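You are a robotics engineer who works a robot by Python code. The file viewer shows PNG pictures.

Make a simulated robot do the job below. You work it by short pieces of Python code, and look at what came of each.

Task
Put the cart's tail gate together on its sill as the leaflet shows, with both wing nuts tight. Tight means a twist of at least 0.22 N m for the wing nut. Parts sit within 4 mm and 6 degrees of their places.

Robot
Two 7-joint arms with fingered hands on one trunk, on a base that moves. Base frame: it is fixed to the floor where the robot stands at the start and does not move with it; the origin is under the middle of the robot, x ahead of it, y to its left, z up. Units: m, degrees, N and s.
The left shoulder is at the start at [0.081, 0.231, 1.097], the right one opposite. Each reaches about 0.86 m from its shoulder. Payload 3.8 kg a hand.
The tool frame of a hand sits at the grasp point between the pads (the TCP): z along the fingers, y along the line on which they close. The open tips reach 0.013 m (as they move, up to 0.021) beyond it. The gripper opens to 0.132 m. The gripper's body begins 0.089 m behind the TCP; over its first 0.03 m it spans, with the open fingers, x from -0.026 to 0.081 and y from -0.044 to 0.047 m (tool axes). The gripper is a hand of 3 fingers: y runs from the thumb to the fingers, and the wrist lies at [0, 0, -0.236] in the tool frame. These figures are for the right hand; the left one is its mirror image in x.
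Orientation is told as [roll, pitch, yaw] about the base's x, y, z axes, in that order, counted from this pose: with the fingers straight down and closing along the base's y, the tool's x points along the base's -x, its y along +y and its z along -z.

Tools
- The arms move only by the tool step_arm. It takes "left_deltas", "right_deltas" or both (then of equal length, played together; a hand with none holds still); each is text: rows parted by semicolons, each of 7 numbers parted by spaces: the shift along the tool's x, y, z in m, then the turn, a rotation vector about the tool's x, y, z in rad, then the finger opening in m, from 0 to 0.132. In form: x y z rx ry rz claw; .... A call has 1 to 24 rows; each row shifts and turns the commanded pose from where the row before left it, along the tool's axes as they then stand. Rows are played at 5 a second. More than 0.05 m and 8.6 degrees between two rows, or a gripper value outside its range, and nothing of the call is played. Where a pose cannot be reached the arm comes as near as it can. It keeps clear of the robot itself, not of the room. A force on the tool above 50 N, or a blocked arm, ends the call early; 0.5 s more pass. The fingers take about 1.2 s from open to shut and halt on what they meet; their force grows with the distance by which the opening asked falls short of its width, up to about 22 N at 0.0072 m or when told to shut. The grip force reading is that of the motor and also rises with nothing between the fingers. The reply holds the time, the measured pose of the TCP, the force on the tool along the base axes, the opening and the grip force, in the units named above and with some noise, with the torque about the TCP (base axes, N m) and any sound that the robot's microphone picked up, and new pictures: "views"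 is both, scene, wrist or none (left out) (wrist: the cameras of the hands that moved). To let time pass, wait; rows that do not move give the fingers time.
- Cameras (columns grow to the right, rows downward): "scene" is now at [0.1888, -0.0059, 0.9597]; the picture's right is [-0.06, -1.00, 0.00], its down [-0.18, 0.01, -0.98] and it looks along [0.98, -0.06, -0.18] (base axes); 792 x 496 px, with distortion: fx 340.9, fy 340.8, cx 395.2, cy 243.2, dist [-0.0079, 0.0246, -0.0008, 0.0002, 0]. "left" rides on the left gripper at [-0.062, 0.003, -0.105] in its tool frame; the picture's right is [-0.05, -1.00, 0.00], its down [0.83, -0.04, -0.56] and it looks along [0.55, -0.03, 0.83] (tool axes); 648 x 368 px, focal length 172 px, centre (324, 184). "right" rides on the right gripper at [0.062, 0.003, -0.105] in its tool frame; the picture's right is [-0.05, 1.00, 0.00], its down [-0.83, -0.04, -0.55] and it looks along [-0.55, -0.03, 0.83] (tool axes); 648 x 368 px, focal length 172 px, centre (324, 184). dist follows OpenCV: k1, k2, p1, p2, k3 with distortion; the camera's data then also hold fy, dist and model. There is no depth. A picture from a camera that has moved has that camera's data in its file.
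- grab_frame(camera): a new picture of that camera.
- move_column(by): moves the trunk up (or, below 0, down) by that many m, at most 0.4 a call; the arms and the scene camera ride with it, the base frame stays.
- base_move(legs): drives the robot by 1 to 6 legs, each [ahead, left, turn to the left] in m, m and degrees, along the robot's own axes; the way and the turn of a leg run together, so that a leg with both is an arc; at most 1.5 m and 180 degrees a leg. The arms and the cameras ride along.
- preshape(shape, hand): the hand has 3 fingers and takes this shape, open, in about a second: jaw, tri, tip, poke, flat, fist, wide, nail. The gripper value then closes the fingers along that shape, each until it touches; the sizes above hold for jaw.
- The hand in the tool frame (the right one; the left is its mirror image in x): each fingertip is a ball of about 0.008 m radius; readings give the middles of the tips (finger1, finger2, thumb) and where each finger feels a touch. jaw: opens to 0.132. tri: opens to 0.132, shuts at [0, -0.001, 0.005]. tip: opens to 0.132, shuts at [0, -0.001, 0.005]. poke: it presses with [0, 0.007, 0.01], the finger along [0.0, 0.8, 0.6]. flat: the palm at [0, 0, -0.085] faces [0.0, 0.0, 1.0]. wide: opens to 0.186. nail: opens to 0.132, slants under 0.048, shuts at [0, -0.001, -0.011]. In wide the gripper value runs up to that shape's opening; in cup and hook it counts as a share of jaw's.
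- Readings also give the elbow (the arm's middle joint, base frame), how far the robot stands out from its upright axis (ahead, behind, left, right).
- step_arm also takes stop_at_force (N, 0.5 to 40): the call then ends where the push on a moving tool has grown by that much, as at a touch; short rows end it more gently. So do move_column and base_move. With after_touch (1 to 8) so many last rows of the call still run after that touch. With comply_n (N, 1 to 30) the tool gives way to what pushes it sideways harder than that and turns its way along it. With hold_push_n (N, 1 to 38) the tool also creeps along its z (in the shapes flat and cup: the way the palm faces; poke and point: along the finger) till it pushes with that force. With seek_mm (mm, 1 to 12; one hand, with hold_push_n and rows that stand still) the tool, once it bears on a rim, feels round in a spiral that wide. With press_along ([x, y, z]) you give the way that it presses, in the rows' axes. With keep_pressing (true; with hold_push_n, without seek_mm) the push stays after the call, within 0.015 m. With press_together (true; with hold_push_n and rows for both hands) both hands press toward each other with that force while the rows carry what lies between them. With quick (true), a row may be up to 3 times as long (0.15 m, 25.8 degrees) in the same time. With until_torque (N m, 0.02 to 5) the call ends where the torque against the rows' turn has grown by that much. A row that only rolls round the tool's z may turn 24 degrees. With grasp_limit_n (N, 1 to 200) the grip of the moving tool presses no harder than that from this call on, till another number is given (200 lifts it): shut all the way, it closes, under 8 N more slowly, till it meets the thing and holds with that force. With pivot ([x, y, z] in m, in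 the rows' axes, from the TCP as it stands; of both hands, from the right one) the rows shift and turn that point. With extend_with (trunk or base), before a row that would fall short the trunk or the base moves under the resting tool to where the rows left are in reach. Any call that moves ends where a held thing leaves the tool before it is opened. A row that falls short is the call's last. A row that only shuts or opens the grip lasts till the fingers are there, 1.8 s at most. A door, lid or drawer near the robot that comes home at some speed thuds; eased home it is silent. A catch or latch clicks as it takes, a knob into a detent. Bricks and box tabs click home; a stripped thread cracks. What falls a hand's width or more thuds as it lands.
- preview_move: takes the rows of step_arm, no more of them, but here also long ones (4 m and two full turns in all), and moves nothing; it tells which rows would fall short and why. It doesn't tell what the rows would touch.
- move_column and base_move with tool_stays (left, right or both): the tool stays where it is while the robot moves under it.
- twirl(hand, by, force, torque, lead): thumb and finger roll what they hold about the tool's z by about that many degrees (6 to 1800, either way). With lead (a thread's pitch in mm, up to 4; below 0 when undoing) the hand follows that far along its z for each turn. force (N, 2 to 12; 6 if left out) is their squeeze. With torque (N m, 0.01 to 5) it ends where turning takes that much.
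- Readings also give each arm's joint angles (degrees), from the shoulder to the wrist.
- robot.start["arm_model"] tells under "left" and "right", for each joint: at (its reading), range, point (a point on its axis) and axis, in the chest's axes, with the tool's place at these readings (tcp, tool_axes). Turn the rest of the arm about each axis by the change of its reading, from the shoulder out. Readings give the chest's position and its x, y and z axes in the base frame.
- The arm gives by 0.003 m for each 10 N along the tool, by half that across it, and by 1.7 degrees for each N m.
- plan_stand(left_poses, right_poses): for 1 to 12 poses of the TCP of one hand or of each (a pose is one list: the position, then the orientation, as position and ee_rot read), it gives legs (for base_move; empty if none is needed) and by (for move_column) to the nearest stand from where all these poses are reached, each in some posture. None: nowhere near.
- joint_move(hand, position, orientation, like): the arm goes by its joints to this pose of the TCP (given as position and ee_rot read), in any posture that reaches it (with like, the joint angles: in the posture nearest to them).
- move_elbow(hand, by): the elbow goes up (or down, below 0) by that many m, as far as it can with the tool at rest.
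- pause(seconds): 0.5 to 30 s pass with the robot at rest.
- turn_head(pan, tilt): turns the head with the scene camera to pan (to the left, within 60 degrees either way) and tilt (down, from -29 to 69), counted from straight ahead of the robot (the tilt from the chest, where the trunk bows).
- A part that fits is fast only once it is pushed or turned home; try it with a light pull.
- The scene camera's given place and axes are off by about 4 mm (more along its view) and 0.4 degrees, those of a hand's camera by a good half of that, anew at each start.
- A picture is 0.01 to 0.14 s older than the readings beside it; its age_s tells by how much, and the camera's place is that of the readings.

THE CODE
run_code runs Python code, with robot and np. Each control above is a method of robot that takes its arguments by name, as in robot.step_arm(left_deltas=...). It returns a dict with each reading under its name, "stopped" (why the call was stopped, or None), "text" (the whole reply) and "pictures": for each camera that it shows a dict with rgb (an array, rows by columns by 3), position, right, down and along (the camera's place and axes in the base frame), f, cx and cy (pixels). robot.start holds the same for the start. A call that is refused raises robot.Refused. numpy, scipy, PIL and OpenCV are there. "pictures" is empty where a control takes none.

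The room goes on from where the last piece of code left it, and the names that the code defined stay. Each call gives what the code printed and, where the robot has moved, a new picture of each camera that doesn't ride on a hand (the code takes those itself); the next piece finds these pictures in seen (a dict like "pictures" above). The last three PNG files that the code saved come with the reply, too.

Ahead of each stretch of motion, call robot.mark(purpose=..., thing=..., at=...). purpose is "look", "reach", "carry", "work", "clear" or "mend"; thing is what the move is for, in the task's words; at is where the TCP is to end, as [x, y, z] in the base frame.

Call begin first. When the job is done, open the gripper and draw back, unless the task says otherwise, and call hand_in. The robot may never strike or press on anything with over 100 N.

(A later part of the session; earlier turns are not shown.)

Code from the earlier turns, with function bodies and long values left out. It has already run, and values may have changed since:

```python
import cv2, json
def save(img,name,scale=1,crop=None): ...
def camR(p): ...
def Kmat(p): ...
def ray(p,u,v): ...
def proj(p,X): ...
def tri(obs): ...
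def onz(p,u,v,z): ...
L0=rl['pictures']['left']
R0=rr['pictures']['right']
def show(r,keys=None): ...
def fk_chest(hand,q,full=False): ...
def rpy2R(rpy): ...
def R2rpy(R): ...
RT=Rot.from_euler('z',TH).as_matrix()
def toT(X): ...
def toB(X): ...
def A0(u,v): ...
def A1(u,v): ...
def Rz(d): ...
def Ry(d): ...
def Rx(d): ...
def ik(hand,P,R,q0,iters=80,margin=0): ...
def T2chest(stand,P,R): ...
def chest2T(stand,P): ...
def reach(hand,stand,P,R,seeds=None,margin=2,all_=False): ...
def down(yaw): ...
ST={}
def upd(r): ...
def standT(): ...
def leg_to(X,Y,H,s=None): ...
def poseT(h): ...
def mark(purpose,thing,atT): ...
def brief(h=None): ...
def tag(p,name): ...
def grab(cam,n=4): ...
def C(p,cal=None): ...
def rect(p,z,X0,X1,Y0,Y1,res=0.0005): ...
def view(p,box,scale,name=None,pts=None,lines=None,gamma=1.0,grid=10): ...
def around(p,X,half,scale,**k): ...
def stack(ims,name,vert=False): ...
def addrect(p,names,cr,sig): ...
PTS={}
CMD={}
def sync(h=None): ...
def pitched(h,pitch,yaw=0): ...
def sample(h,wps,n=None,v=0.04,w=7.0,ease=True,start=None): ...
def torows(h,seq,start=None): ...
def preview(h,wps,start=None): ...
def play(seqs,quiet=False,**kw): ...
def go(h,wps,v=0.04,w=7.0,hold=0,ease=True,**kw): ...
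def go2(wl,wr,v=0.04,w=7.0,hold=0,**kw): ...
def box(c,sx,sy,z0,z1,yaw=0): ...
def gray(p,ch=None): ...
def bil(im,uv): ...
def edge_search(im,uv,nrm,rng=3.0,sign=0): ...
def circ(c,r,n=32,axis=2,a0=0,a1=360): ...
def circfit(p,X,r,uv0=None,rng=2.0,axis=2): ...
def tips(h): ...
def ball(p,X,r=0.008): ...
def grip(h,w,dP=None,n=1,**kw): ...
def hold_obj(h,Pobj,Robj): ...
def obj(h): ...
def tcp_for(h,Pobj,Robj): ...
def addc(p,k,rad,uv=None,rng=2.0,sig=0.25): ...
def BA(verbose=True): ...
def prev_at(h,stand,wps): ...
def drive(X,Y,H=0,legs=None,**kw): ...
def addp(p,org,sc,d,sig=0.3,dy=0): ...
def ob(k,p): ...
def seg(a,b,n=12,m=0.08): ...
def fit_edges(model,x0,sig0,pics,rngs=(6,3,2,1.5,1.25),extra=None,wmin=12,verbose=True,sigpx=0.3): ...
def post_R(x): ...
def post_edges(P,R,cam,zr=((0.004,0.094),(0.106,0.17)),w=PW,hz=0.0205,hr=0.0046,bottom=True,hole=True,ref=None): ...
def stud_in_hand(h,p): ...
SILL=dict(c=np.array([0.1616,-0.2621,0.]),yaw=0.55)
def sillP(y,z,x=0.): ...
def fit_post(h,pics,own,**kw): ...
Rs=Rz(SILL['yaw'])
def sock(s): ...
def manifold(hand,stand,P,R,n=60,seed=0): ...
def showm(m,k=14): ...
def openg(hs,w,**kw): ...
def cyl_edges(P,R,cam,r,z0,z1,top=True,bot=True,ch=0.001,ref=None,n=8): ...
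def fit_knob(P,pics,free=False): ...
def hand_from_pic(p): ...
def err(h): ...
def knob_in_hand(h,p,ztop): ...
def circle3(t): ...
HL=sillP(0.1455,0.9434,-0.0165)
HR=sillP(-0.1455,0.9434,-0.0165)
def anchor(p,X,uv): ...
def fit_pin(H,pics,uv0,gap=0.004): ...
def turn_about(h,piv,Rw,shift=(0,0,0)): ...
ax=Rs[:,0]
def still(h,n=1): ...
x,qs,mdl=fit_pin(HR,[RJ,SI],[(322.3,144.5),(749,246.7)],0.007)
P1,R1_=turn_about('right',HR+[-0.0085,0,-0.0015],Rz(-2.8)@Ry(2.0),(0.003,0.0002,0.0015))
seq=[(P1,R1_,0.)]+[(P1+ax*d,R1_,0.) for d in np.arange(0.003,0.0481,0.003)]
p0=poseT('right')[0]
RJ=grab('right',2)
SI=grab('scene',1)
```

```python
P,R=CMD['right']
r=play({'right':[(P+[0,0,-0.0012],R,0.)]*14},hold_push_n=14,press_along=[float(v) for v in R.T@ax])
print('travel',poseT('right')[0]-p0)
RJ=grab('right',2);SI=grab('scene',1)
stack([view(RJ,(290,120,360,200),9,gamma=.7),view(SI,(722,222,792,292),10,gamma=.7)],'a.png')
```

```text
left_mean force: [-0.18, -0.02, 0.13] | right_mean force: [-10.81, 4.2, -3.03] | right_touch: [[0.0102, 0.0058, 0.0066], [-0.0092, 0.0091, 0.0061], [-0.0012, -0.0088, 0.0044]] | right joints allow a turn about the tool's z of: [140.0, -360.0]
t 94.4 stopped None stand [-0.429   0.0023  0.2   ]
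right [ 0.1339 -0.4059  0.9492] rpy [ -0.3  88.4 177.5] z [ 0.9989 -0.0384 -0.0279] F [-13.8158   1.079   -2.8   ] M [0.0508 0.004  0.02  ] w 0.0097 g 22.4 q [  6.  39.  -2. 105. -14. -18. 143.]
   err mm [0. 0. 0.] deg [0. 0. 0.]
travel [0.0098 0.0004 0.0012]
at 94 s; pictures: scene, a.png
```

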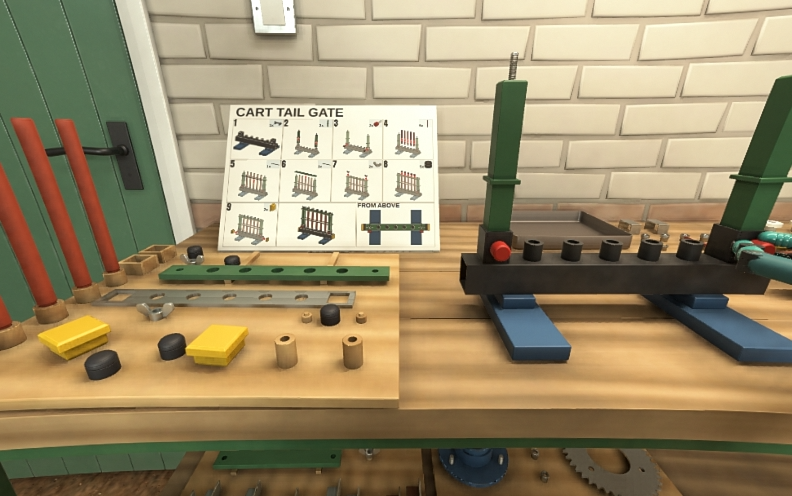

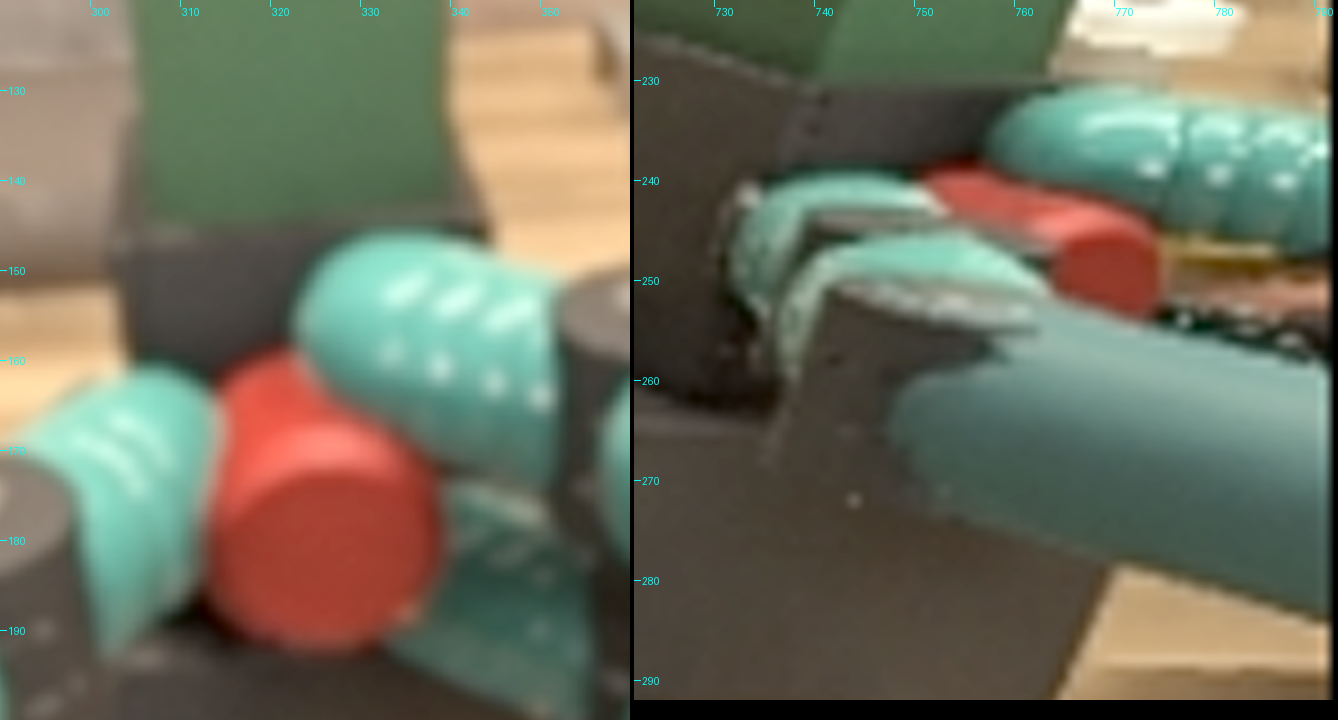

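```python
mark('clear','pin',[-0.05,-0.40,1.08])
P,R=CMD['right']
r=play({'right':[(P+[-0.002,0,0],R,0.034)]*2},quiet=True)
wps=[(P+[-0.035,0,0.003],R,0.036),((-0.03,-0.36,1.08),pitched('right',45,0),0.04)]
seq=sample('right',wps,v=0.035,w=7.5)
t=robot.preview_move(right_deltas=torows('right',seq))['text'];print(t)
if t.startswith('every'): r=play({'right':seq})
SJ=grab('scene',1)
def knobhome(H): return [circ(H+[-0.0152,0,0],0.009,24,0),circ(H+[-0.001,0,0],0.0098,24,0)]
stack([around(SJ,HL,(35,30),9,lines=knobhome(HL),gamma=.7),around(SJ,HR,(35,30),9,lines=knobhome(HR),gamma=.7)],'a.png')
BARS=[PTS['bar%d'%i] for i in range(1,6)];CUPS=[sillP(0.096-0.048*i,0.9453) for i in range(5)]
print(np.array(BARS),np.array(CUPS))
Dp=pitched('left',0,0);Dq=pitched('left',0,-90)
for st in [(-0.29,-0.16,-30),(-0.30,-0.13,-25),(-0.31,-0.16,-35),(-0.30,-0.15,-20)]:
    print(st)
    prev_at('left',st,[(BARS[4]+[0,0,0.04],Dp),(BARS[4]+[0,0,-0.01],Dp),(BARS[4]+[0,0,0.04],Dp),((0.1,0.0,1.19),pitched('left',0,-50)),((0.1,-0.35,1.18),Dq),(CUPS[4]+[0,0,0.225],Dq),(CUPS[4]+[0,0,0.19],Dq),((0.163,-0.408,1.17),Dq)])
```

```text
right_touch: [[0.0157, 0.0103, 0.0132], [-0.0069, 0.0156, 0.0117], -] | right joints allow a turn about the tool's z of: [140.0, -360.0]
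every row is in reach
right fingertips at the last pose, as now bent (base frame): [[0.386, -0.435, 1.088], [0.369, -0.435, 1.07], [0.39, -0.39, 1.079]]
right joints allow a turn about the tool's z of: [50.0, -320.0]
t 98.2 stopped None stand [-0.429   0.0023  0.2   ]
right [-0.024  -0.3602  1.0839] rpy [ -0.1  44.9 179.8] z [ 0.7059 -0.0007 -0.7083] F [0.6736 0.1906 0.5   ] M [ 0.0123 -0.0069 -0.02  ] w 0.0395 g 0.1 q [-11.  96.  29. 138.  68. -65. 145.]
   err mm [ 5.9545 -0.1545  3.9   ] deg [ 0.0709  0.0999 -0.1294]
[[0.0338 0.4103 1.0808]
 [0.0798 0.4094 1.0814]
 [0.1256 0.4088 1.0816]
 [0.1705 0.4077 1.0818]
 [0.2164 0.4072 1.0817]] [[ 0.1607 -0.1661  0.9453]
 [ 0.1611 -0.2141  0.9453]
 [ 0.1616 -0.2621  0.9453]
 [ 0.1621 -0.3101  0.9453]
 [ 0.1625 -0.3581  0.9453]]
(-0.29, -0.16, -30)
every row is in reach
(-0.3, -0.13, -25)
every row is in reach
(-0.31, -0.16, -35)
every row is in reach
(-0.3, -0.15, -20)
every row is in reach
at 98 s; pictures: scene, a.png
```

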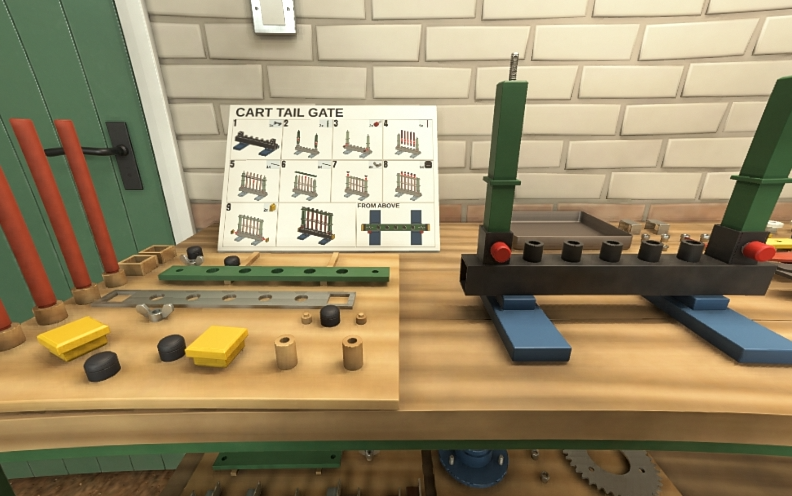

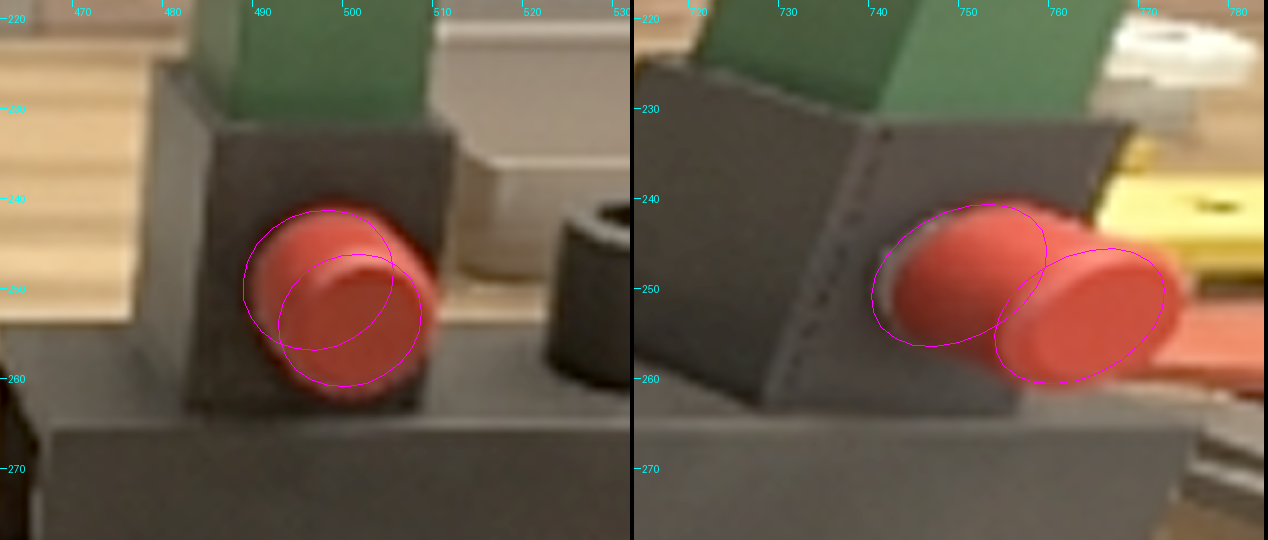

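```python
RK=grab('right',3);SJ=grab('scene',3)
def sock_edges(c,cam,h=0.01535,z0=0.9226,z1=0.9626):
    R=Rz(SILL['yaw']);cc=R.T@(cam-c);sy=np.sign(cc[1]);E=[]
    E.append(seg([-h,-h,z1],[-h,h,z1],8,.15));E.append(seg([-h,sy*h,z1],[h,sy*h,z1],8,.15))
    E.append(seg([h,sy*h,z0+.005],[h,sy*h,z1],8,.15));E.append(seg([-h,-sy*h,z1-0.008],[-h,-sy*h,z1],4,.15))
    return [e@R.T+[c[0],c[1],0] for e in E]
def knob_gap(s,pics):
    c=sillP(s*0.1455,0);out=[];qs=[]
    for p in pics:
        x,_=fit_edges(lambda x,p:[e+x for e in sock_edges(c,C(p)['position'])],[0,0,0],[.002]*3,[p],rngs=(4,3,2,1.5),wmin=8,verbose=False)
        q=dict(p);q['position']=np.array(p['position'])-RT@x;qs.append(q);print(p['name'],'shift',x*1000)
    H=sillP(s*0.1455,0.9434,-0.01535);Rk=Rs@Ry(-90)
    mdl=lambda x,p: cyl_edges(H+[-x[0],x[1],x[2]],Rk,C(p)['position'],0.0098,0,0.0152,ref=(H,Rk))
    x,sd=fit_edges(mdl,[0.001,0,0],[.004,.0005,.0005],qs,rngs=(3,2,1.5));print('gap mm',x*1000,sd*1000)
    return [around(q,H,(30,25) if q['name']=='scene' else (20,17),8 if q['name']=='scene' else 12,lines=mdl(x,q)+sock_edges(c,C(q)['position']),gamma=.7) for q in qs]
stack([stack(knob_gap(1,[SJ,RK]),None),stack(knob_gap(-1,[SJ,RK]),None)],'a.png',True)
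```

```text
scene shift [-0.4514  0.2698  0.6478]
right shift [ 0.8355 -1.0931 -2.8766]
   scene 39 of 40 med 0.25
   right 25 of 40 med 0.17
gap mm [4.9072 0.0264 0.7123] [0.2929 0.0924 0.1041]
scene shift [0.6493 0.8768 0.7811]
right shift [-0.9027  0.1789 -0.5082]
   scene 38 of 40 med 0.35
   right 37 of 40 med 0.45
gap mm [ 3.6773 -0.3142 -0.0118] [0.1905 0.1796 0.1104]
at 98 s; pictures: a.png
```

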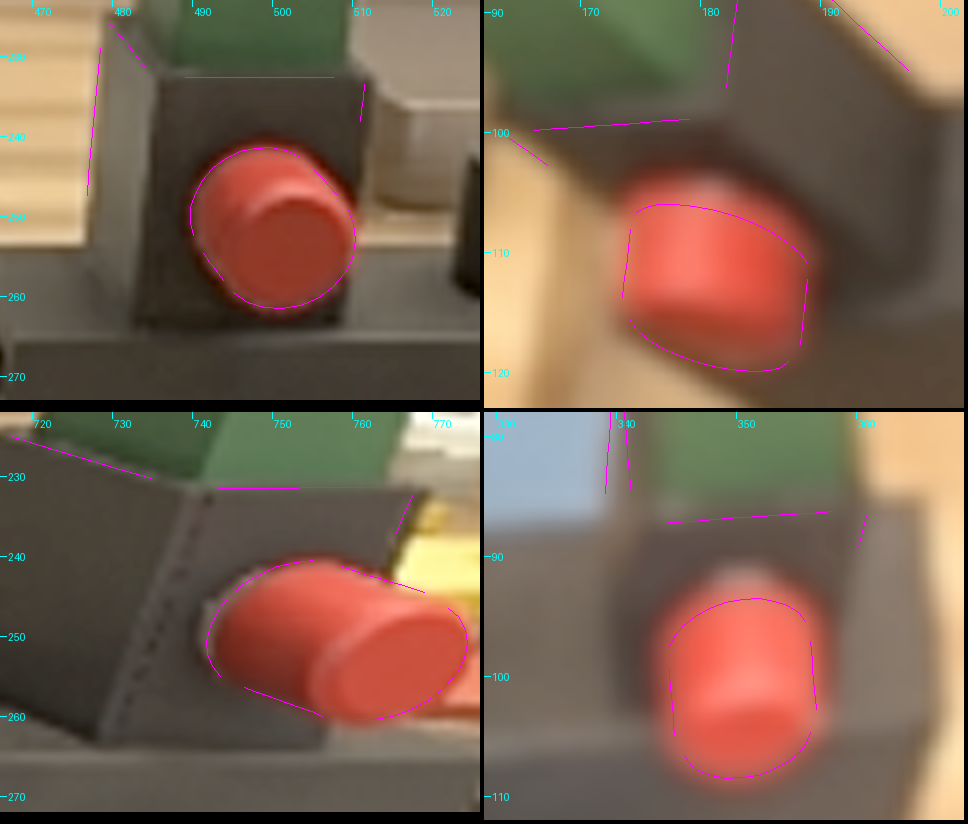

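```python
sync('right')
Rp=pitched('right',55,0.55); TH_=np.array([0,-0.009,0.004])
def knobface(s,gap): return sillP(s*0.1455,0.9434,-0.01535-gap-0.0152)
pR=knobface(-1,0.0037)-ax*(0.008+0.005)-Rp@TH_; pL=knobface(1,0.0045)-ax*(0.008+0.005)-Rp@TH_
preview('right',[(pR,Rp),(pR+ax*0.01,Rp),(pR-ax*0.02,Rp),(pL-ax*0.02,Rp),(pL+ax*0.01,Rp)])
mark('work','pin',pR+ax*0.008)
r=go('right',[(pR+[-0.03,0.005,0.02],Rp,0.0),(pR,Rp,0.0)],v=0.03,hold=2)
SK=grab('scene',1);RK=grab('right',1);print(tips('right')[2]-knobface(-1,0.0037))
stack([view(SK,(712,212,792,292),8,gamma=.7),view(RK,(280,130,370,210),8,gamma=.7)],'a.png')
```

```text
every row is in reach
right fingertips at the last pose, as now bent (base frame): [[0.584, -0.257, 0.949], [0.57, -0.253, 0.93], [0.591, -0.2, 0.94]]
left_mean force: [-0.01, -0.06, 0.41] | right_mean force: [-3.63, 2.4, 0.43] | right_touch: [[0.0115, 0.0004, 0.0072], -, [0.0036, -0.0039, 0.0104]] | right joints allow a turn about the tool's z of: [200.0, -360.0]
t 100.5 stopped None stand [-0.429   0.0022  0.2   ]
right [ 0.1151 -0.4173  0.9424] rpy [   0.    54.9 -179.2] z [ 0.8181  0.0114 -0.575 ] F [-3.9432 -0.3883  0.    ] M [ 0.0082 -0.0289  0.03  ] w 0.0 g 5.5 q [ 17.  76. -18. 112.  38. -43. 137.]
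   err mm [ 2.5209 -0.2559 -3.2943] deg [-0.0012  0.1     0.25  ]
[-0.0122 -0.005  -0.0022]
at 100 s; pictures: scene, a.png
```

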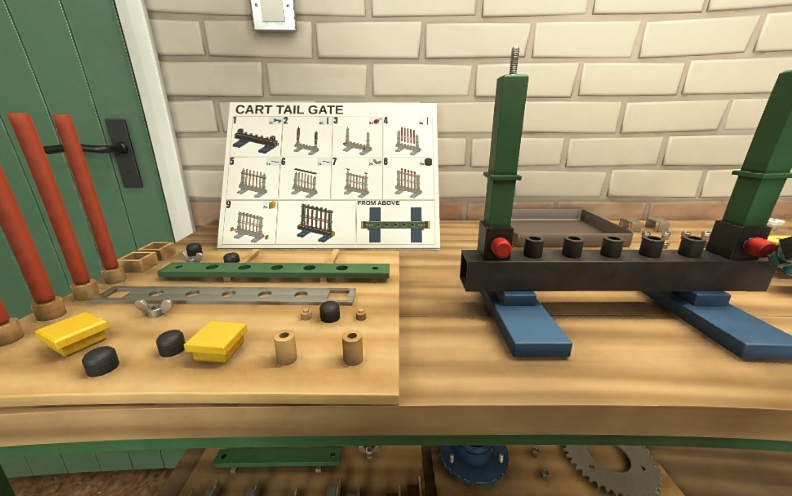

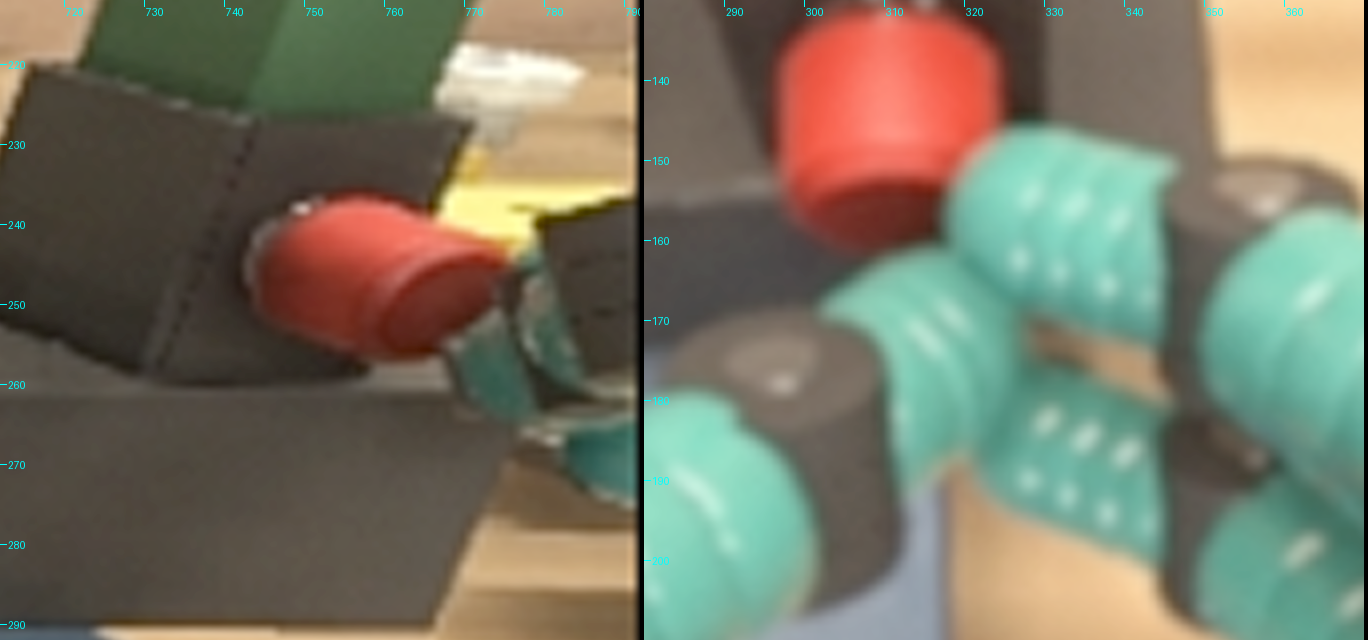

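```python
print(ST['right_fingertips']);F1=np.array(ST['right_fingertips'][0])
sync('right')
pR=knobface(-1,0.0037)-ax*(0.008+0.003)-Rp@F1+[0,0,0.001]
P=CMD['right'][0]
r=go('right',[(P+[-0.004,0.003,-0.001],Rp),(pR,Rp)],v=0.006)
SK=grab('scene',1);RK=grab('right',1);p0=poseT('right')[0]
im0=[view(SK,(712,212,792,292),7,gamma=.7),view(RK,(280,110,370,190),7,gamma=.7)]
r=play(still('right',12),hold_push_n=18,press_along=[float(v) for v in Rp.T@ax])
print('travel',poseT('right')[0]-p0,tips('right')[0]-knobface(-1,0.0037))
SK=grab('scene',1);RK=grab('right',1)
stack([stack(im0,None),stack([view(SK,(712,212,792,292),7,gamma=.7),view(RK,(280,110,370,190),7,gamma=.7)],None)],'a.png',True)
```

```text
[[0.0118, 0.0045, 0.0055], [-0.0119, 0.0043, 0.0037], [-0.0001, -0.0044, 0.0019]]
right joints allow a turn about the tool's z of: [200.0, -360.0]
t 102.3 stopped None stand [-0.429   0.0023  0.2   ]
right [ 0.1051 -0.4047  0.9373] rpy [   0.2   55.2 -179.5] z [ 0.8211  0.0037 -0.5707] F [1.2091 0.1343 0.6   ] M [0.0015 0.0316 0.03  ] w 0.0 g 13.9 q [ 16.  74. -18. 114.  34. -45. 139.]
   err mm [-1.3756 -1.0488 -0.5887] deg [-0.1126 -0.201  -0.214 ]
left_mean force: [-0.08, 0.0, 0.02] | right_mean force: [-13.8, 1.16, -0.45] | right_touch: [[0.0132, -0.0008, 0.0072], -, -] | right joints allow a turn about the tool's z of: [200.0, -360.0] | heard: snap
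t 105.6 stopped None stand [-0.429   0.0023  0.2   ]
right [ 0.1138 -0.4062  0.9358] rpy [   0.2   54.9 -179.6] z [ 0.8181  0.0022 -0.575 ] F [-16.1653  -4.5743   0.    ] M [ 0.0203 -0.1086 -0.04  ] w 0.0 g 22.1 q [ 18.  73. -19. 112.  34. -45. 138.]
   err mm [0. 0. 0.] deg [0. 0. 0.]
travel [ 0.0087 -0.0015 -0.0015] [-0.0057  0.0006  0.0013]
at 106 s; pictures: scene, a.png
```

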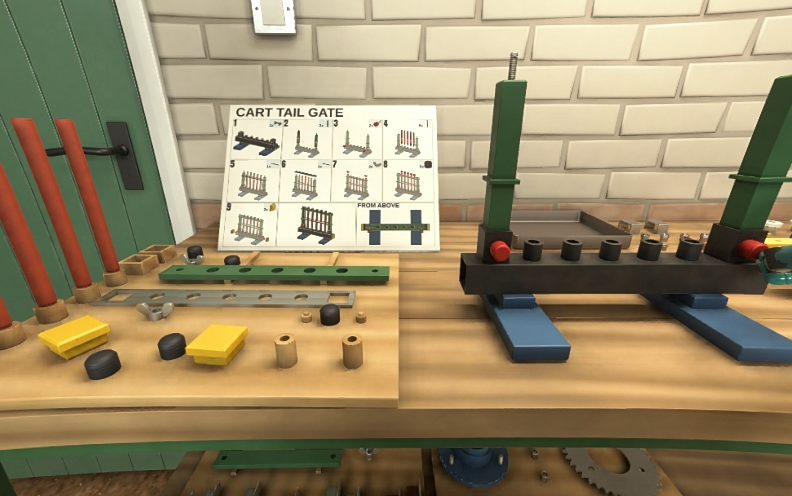

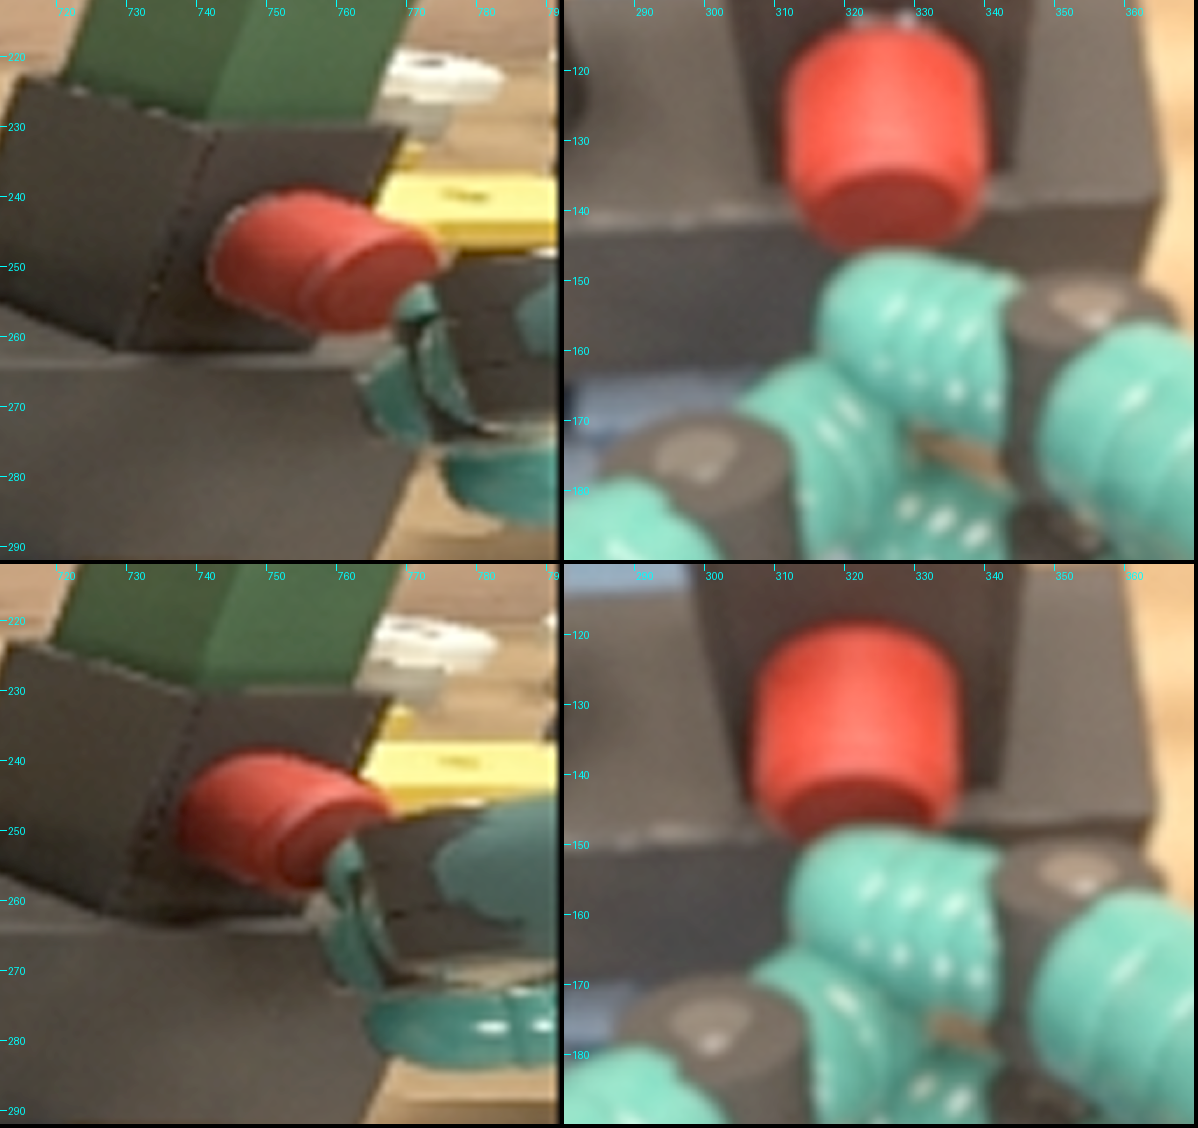

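```python
pL=knobface(1,0.0045)-ax*(0.008+0.002)-Rp@F1+[0,0.001,0.001]
P=CMD['right'][0]
mark('work','pin',pL+ax*0.008)
r=go('right',[(P+[-0.03,0.01,0.005],Rp),(pL+[-0.025,-0.03,0.005],Rp),(pL+[-0.004,0,0],Rp)],v=0.035,hold=1)
SK=grab('scene',1);RK=grab('right',1);p0=poseT('right')[0];print(tips('right')[0]-knobface(1,0.0045))
stack([view(SK,(465,212,545,292),7,gamma=.7),view(RK,(280,100,370,190),7,gamma=.7)],'a.png')
```

```text
right joints allow a turn about the tool's z of: [70.0, -360.0]
t 108.7 stopped None stand [-0.429   0.0023  0.2   ]
right [ 0.105  -0.1105  0.9392] rpy [   0.1   55.2 -179. ] z [ 0.8211  0.0126 -0.5707] F [-1.6902 -0.2704 -0.1   ] M [0.0069 0.0123 0.    ] w 0.0 g 22.0 q [ 43.  34. -43. 119.   4. -87. 150.]
   err mm [5.1127 1.149  1.3113] deg [-0.0545 -0.2008  0.368 ]
[-0.0101  0.005   0.0031]
at 109 s; pictures: scene, a.png
```

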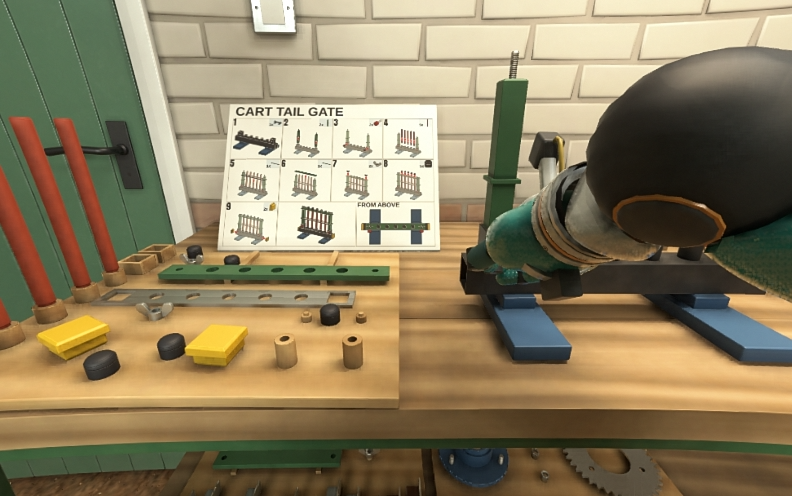

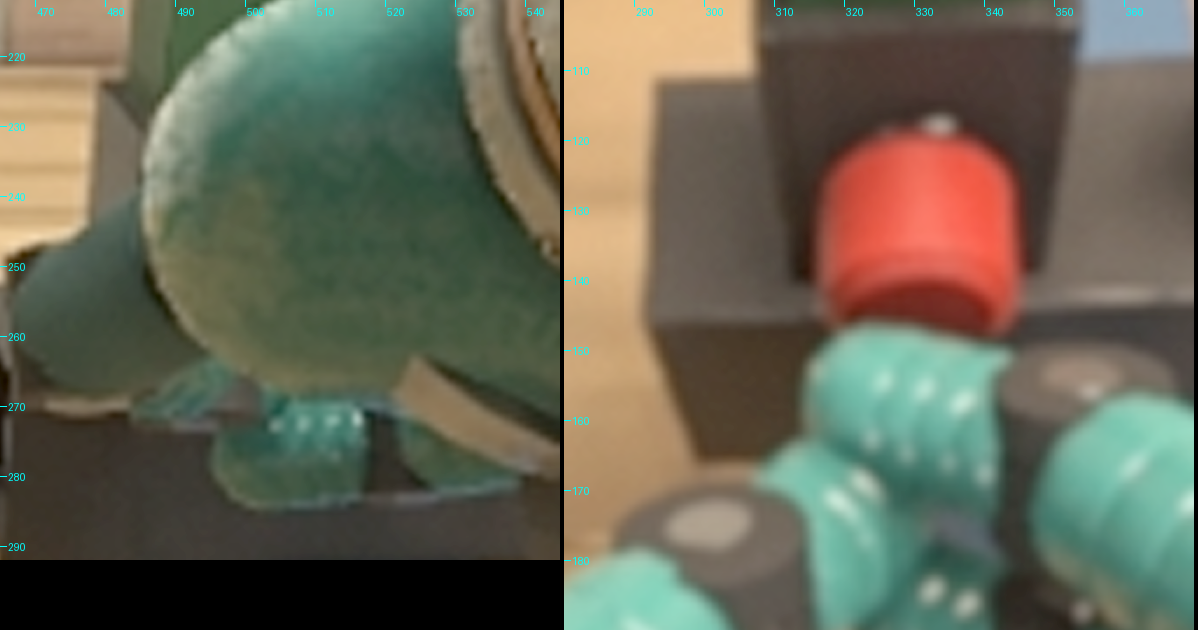

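```python
P,R=CMD['right']
r=play({'right':[(P+[0,-0.0035,-0.0015],R,0.)]},quiet=True)
r=play(still('right',11),hold_push_n=18,press_along=[float(v) for v in Rp.T@ax])
print('travel',poseT('right')[0]-p0,tips('right')[0]-knobface(1,0.0045))
RK=grab('right',1)
view(RK,(280,100,370,190),7,'a.png',gamma=.7)
```

```text
right joints allow a turn about the tool's z of: [70.0, -360.0]
left_mean force: [0.07, 0.15, 0.18] | right_mean force: [-14.16, 1.27, -1.68] | right_touch: [[0.0135, -0.0011, 0.0077], -, -] | right joints allow a turn about the tool's z of: [70.0, -360.0] | heard: snap
t 115.3 stopped None stand [-0.4291  0.0022  0.2   ]
right [ 0.1115 -0.1148  0.9382] rpy [   0.2   55.  -178.9] z [ 0.8191  0.0122 -0.5736] F [-18.9557  -5.3639  -1.5   ] M [ 0.0218 -0.077  -0.02  ] w 0.0 g 21.6 q [ 43.  34. -42. 118.   5. -86. 149.]
   err mm [0. 0. 0.] deg [0. 0. 0.]
travel [ 0.0065 -0.0043 -0.001 ] [-0.0048  0.0018  0.0035]
at 115 s; pictures: scene, a.png
```

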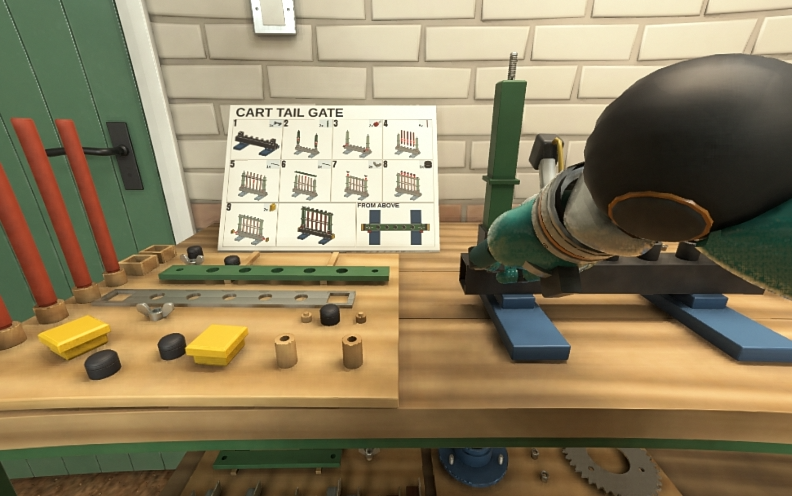

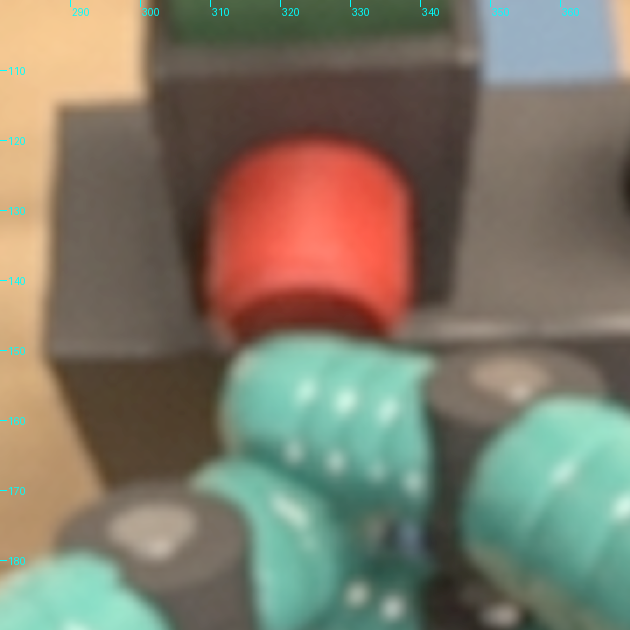

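```python
P,R=CMD['right']
wps=[(P+[-0.04,-0.01,0.01],R,0.02),((-0.06,-0.34,1.10),pitched('right',35,0),0.04)]
seq=sample('right',wps,v=0.04,w=7.5)
t=robot.preview_move(right_deltas=torows('right',seq))['text'];print(t)
if t.startswith('every'):
    mark('clear','pin',wps[-1][0])
    r=play({'right':seq})
    mark('reach','bar',BARS[0]+[0,0,0.05])
    r=drive(-0.305,-0.145,-25,tool_stays='left')
    brief()
    r=upd(robot.turn_head(pan=22,tilt=14))
    SM=grab('scene',2)
```

```text
right hand would fall short: row 6, 7, 8, 9 (row 6: joint 4, 6 at its end (1 is at the shoulder); short by 0.036 m and 2.0 degrees; another posture of the arm reaches the last pose; with extend_with the robot looks for a place from which the rows are in reach)
right fingertips at the last pose, as now bent (base frame): [[0.368, -0.39, 1.105], [0.35, -0.384, 1.091], [0.359, -0.385, 1.099]]
at 118 s; pictures: scene
```

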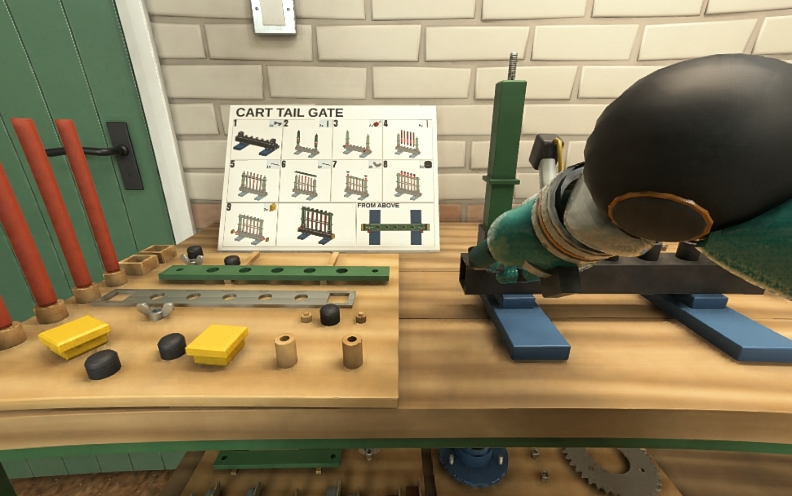

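```python
def ok(h,seq,show=True):
    k=int(np.ceil(len(seq)/24)); s=seq[::-1][::k][::-1]
    t=robot.preview_move(**{h+'_deltas':torows(h,s)})['text'].split('\n')[0]
    if show: print(t)
    return t.startswith('every')
for end in [((-0.02,-0.33,1.08),pitched('right',25,0)),((0.0,-0.36,1.06),pitched('right',35,0)),((0.02,-0.36,1.05),pitched('right',45,0))]:
    wps=[(P+[-0.04,-0.01,0.01],R,0.02),(end[0],end[1],0.04)]
    seq=sample('right',wps,v=0.04,w=7.5)
    if ok('right',seq):
        mark('clear','pin',wps[-1][0])
        r=play({'right':seq})
        mark('reach','bar',BARS[0]+[0,0,0.05])
        r=drive(-0.305,-0.145,-25,tool_stays='left')
        brief()
        r=upd(robot.turn_head(pan=22,tilt=14))
        SM=grab('scene',2)
        break
```

```text
every row is in reach
right joints allow a turn about the tool's z of: [30.0, -310.0]
t 121.9 stopped None stand [-0.429   0.0023  0.2   ]
right [-0.0129 -0.3289  1.0802] rpy [  0.   25.2 180. ] z [ 0.4258 -0.     -0.9048] F [ 0.1234 -0.069   0.1   ] M [-0.0289 -0.0082  0.03  ] w 0.04 g 0.1 q [ 43.  80.  -9. 127.  81. -98. 140.]
   err mm [7.0503 1.1494 0.2   ] deg [-0.  -0.2 -0. ]
stand [ -0.3362  -0.0881 -16.8   ] stopped None
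t 125.2 stopped None stand [ -0.3362  -0.0881 -16.8   ]
left [-0.0381  0.3193  1.1813] rpy [ -0.2 -11.4  -0.1] z [ 0.1976 -0.0038 -0.9803] F [0.5102 0.7679 1.2   ] M [-0.0303 -0.0398  0.01  ] w 0.0493 g 0.0 q [127. 140. -78. 128. -65. 116. -54.]
right [-0.0384 -0.5272  1.0808] rpy [  0.1  25.4 163. ] z [ 0.4097 -0.1271 -0.9033] F [-0.9205 -0.0526  0.    ] M [-0.0096 -0.0027  0.02  ] w 0.04 g 0.1 q [ 43.  80.  -8. 127.  81. -99. 140.]
at 126 s; pictures: scene
```

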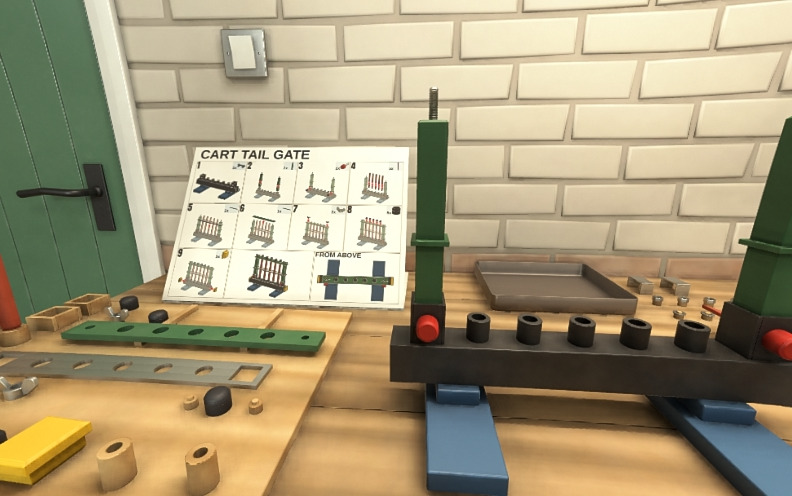

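```python
print(ST['left_elbow'],toT(ST['left_elbow']))
def barpath(b,c):
    return [(b+[0,0,0.04],Dp),(b+[0,0,-0.01],Dp),(b+[0,0,0.04],Dp),((0.10,0.0,1.19),pitched('left',0,-50)),((0.1,c[1]+0.02,1.18),Dq),(c+[0,0,0.225],Dq),(c+[0,0,0.19],Dq)]
for st in [standT(),(-0.305,-0.145,-25)]:
    print(st)
    for i,j in((0,4),(4,0),(2,2)): prev_at('left',st,barpath(BARS[i],CUPS[j]))
    prev_at('left',st,[((0.10,0.0,1.19),pitched('left',0,-50)),((0.163,-0.408,1.17),Dq)])
```

```text
[0.356, 0.436, 1.2275] [-0.2784  0.4513  1.2275]
[ -0.3361  -0.0881 -16.8   ]
left hand would fall short: row 6, 7 (row 6: the arm is stretched; short by 0.064 m and 0.0 degrees; no clear posture reaches the last pose from here; it does with the base 0.071 m ahead and -0.071 to the left; it does with the tool turned by [-26.0, -15.0, 0.0] degrees about the base axes; with extend_with the robot looks for a place from which the rows are in reach)
every row is in reach
every row is in reach
left hand would fall short: row 2 (row 2: the arm is stretched; short by 0.104 m and 10.0 degrees; no clear posture reaches the last pose from here; it does with the base 0.2 m ahead and 0.0 to the left; with extend_with the robot looks for a place from which the rows are in reach)
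(-0.305, -0.145, -25)
left hand would fall short: row 1, 2, 3, 4 (row 1: joint 2, 6 at its end (1 is at the shoulder); short by 0.132 m and 9.0 degrees; another posture of the arm reaches the last pose; with extend_with the robot looks for a place from which the rows are in reach)
every row is in reach
every row is in reach
every row is in reach
at 126 s; pictures: scene
```

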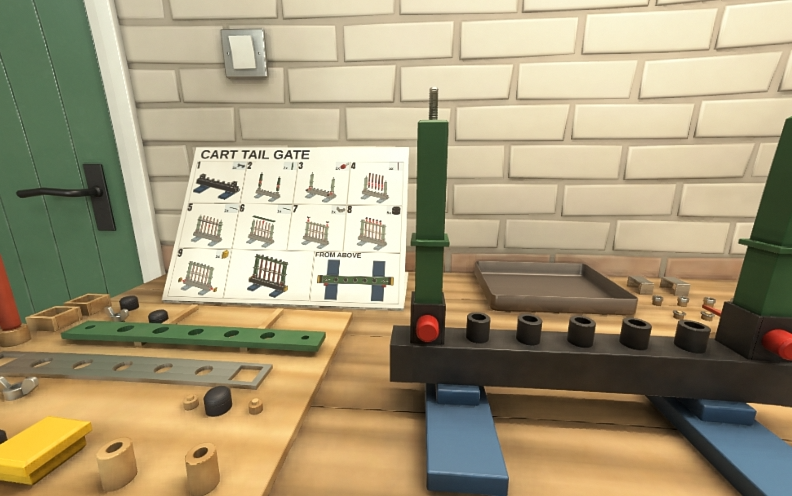

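```python
sync()
ZB=1.0817
def top_circle(p,X,rad,rng=5):
    "centre of a horizontal circle of known height and radius"
    x,sd=fit_edges(lambda x,p:[circ([x[0],x[1],X[2]],x[2],32)],[X[0],X[1],rad],[.005,.005,.0004],[p],rngs=(rng*1.6,rng,3,2),verbose=False,wmin=6)
    return np.array([x[0],x[1],X[2]]),x[2]
def darkspot(p,X,half=9,rad=0.0048):
    "coarse: darkest round spot near the predicted place"
    u,v=proj(C(p),X)[0];im=gray(p,[1,0,0]);d=(X-C(p)['position'])@C(p)['along'];rp=rad*p['f']/d
    a=cv2.GaussianBlur(im,(0,0),rp*0.6)-cv2.GaussianBlur(im,(0,0),rp*1.3)
    x0,y0=int(u)-half,int(v)-half;w=a[y0:y0+2*half+1,x0:x0+2*half+1];j,i=np.unravel_index(w.argmin(),w.shape);return onz(C(p),x0+i,y0+j,X[2])
def see_bar(h,X):
    p=grab(h,2);Y=darkspot(p,X);Y,rr=top_circle(p,Y,0.0048,2);return Y,rr,p
mark('reach','bar',BARS[0]+[0,-0.003,-0.007])
b=np.r_[BARS[0][:2],ZB]
seq=sample('left',[(b+[-0.01,-0.02,0.06],Dp,0.04),(b+[0,-0.003,0.028],Dp,0.036)],v=0.03)
if ok('left',seq):
    r=play({'left':seq+seq[-1:]})
    Y,rr,p=see_bar('left',b);P,R=poseT('left');print(Y,rr,Y-b,R.T@(Y-P))
    view(p,(260,110,390,220),7,'a.png',lines=[circ(Y,rr),circ(Y-[0,0,0.001],0.008)]+[ball(p,x) for x in tips('left')])
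```

```text
every row is in reach
left joints allow a turn about the tool's z of: [90.0, -250.0]
t 128.0 stopped None stand [ -0.3361  -0.0881 -16.8   ]
left [0.0344 0.4091 1.111 ] rpy [-0.1 -0.4 -0.1] z [ 0.007  -0.0018 -1.    ] F [0.3722 0.521  0.5   ] M [ 0.0027 -0.0096  0.01  ] w 0.0352 g 0.1 q [ 99. 133. -85. 106. -72.  99. -78.]
   err mm [0.6101 1.7841 1.3   ] deg [-0.1003 -0.3999 -0.1003]
[0.0305 0.4088 1.0817] 0.005366118981318391 [-0.0033 -0.0016  0.    ] [ 0.0041 -0.0003  0.0293]
at 128 s; pictures: scene, a.png
```

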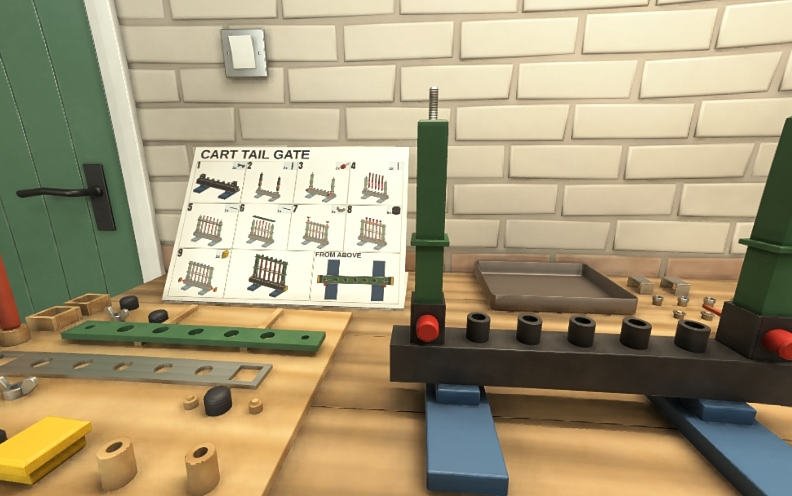

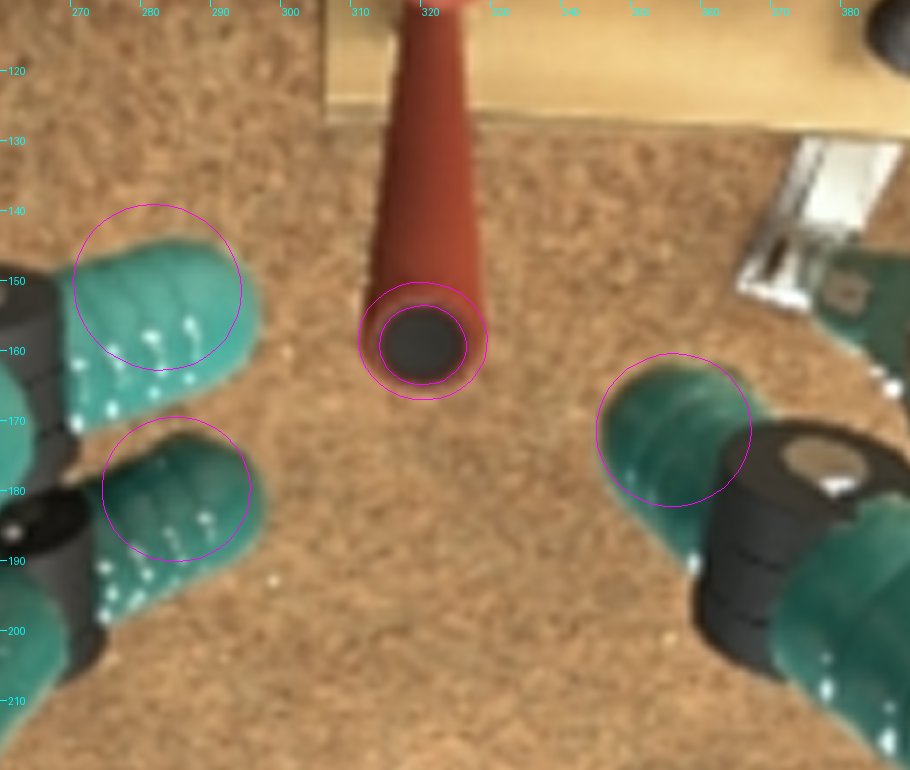

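```python
P,R=poseT('left'); print('cam in tool',R.T@(toT(p['position'])-P),'\n',(camR(p)@RT)@R,p['age_s'])
Pm,Tm=fk_chest('left',ST['left_joint angles']);Cx=np.array(ST['chest axes']).T;print('fk',toT(Cx@Pm+ST['chest position']),P)
P0=np.array(robot.start['left_position']);R0_=rpy2R(robot.start['left_ee_rot']);print(R0_.T@(L0['position']-P0),'\n',camR(L0)@R0_)
P0=np.array(robot.start['right_position']);R0_=rpy2R(robot.start['right_ee_rot']);print(R0_.T@(R0['position']-P0),'\n',camR(R0)@R0_)
print(robot.grab_frame(camera='left')['text'],robot.grab_frame(camera='left')['taken'])
```

```text
cam in tool [-0.0614  0.002  -0.1059] 
 [[-0.0519 -0.9986 -0.0002]
 [ 0.8307 -0.0431 -0.555 ]
 [ 0.5543 -0.029   0.8318]] 0.086
fk [0.0345 0.4086 1.1101] [0.0344 0.4091 1.111 ]
[-0.0631  0.0029 -0.106 ] 
 [[-0.0502 -0.9988  0.0007]
 [ 0.8311 -0.0422 -0.5545]
 [ 0.5538 -0.0272  0.8322]]
[ 0.0638  0.0028 -0.1052] 
 [[-0.0517  0.9986 -0.0021]
 [-0.83   -0.0442 -0.5561]
 [-0.5555 -0.0269  0.8312]]
taken
at 128 s; pictures: none, as the robot has not moved
```

```python
def _orth(M): U,_,Vt=np.linalg.svd(np.array(M));return U@Vt
MOUNT={'left':(np.array([-0.0622,0.003,-0.1052]),_orth([[-0.051,-0.9987,0],[0.8309,-0.0427,-0.5548],[0.554,-0.028,0.832]])),
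       'right':(np.array([0.0622,0.003,-0.1052]),_orth([[-0.051,0.9987,0],[-0.8309,-0.0427,-0.5548],[-0.554,-0.028,0.832]]))}
def handof(p):
    t,M=MOUNT[p['name']];R=_orth((camR(p)@RT).T@M);return toT(p['position'])-R@t,R
def intool(p,X): P,R=handof(p);return R.T@(np.array(X)-P)
def shift_to(h,p,X,want):
    "world shift that puts X at want in the tool frame"
    P,R=handof(p);return R@(intool(p,X)-np.array(want))
d=shift_to('left',p,Y,(0,0.003,-0.007));print(d)
P=CMD['left'][0]
r=go('left',[(P+[d[0],d[1],-0.012],Dp,0.036),(P+d,Dp,0.034)],v=0.012,hold=1)
Y,rr,p=see_bar('left',Y);print(Y,rr,intool(p,Y))
d=shift_to('left',p,Y,(0,0.003,-0.007));d[2]=0
im0=view(p,(270,130,380,220),6,lines=[circ(Y,rr)])
if np.linalg.norm(d)<0.004:
    r=grip('left',0.0,dP=d if np.linalg.norm(d)>0.0007 else None)
    print(circle3(r['left_touch']))
    p2=grab('left',1)
    stack([im0,view(p2,(270,130,380,220),6)],'a.png')
```

```text
[-0.003  -0.0023 -0.037 ]
left joints allow a turn about the tool's z of: [90.0, -250.0]
t 129.3 stopped None stand [ -0.3361  -0.0881 -16.8   ]
left [0.0303 0.4055 1.0744] rpy [-0.1 -0.4 -0.1] z [ 0.007  -0.0018 -1.    ] F [ 0.6172 -0.345  -0.5   ] M [-0.0261 -0.0178  0.01  ] w 0.0348 g 0.1 q [ 97. 134. -89. 110. -73.  92. -78.]
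   err mm [-0.4593  0.4335  1.6875] deg [-0.1003 -0.3999 -0.1003]
[0.0303 0.4085 1.0817] 0.005313531170175459 [-0.0014  0.0031 -0.0087]
left_touch: [[-0.0065, 0.0078, 0.0057], [0.0057, 0.0044, 0.0051], [-0.001, -0.0059, 0.003]] | left joints allow a turn about the tool's z of: [90.0, -250.0]
t 131.0 stopped None stand [ -0.3361  -0.0881 -16.8   ]
left [0.0326 0.4054 1.0741] rpy [-0.1 -0.4 -0.1] z [ 0.007  -0.0018 -1.    ] F [-0.1544 -1.2908  1.1   ] M [ 0.0205 -0.0358  0.    ] w 0.0062 g 15.0 q [ 97. 134. -90. 110. -73.  92. -78.]
   err mm [0.478  0.2706 1.3875] deg [-0.1003 -0.3999 -0.1003]
   tips [[-0.0123, 0.0112, 0.0047], [0.0124, 0.0073, 0.0047], [0.0001, -0.012, 0.0024]] {'left_touch': [[-0.0065, 0.0078, 0.0057], [0.0057, 0.0044, 0.0051], [-0.001, -0.0059, 0.003]]}
(array([-0.0016,  0.0018]), np.float64(0.007738368812049488))
at 131 s; pictures: scene, a.png
```

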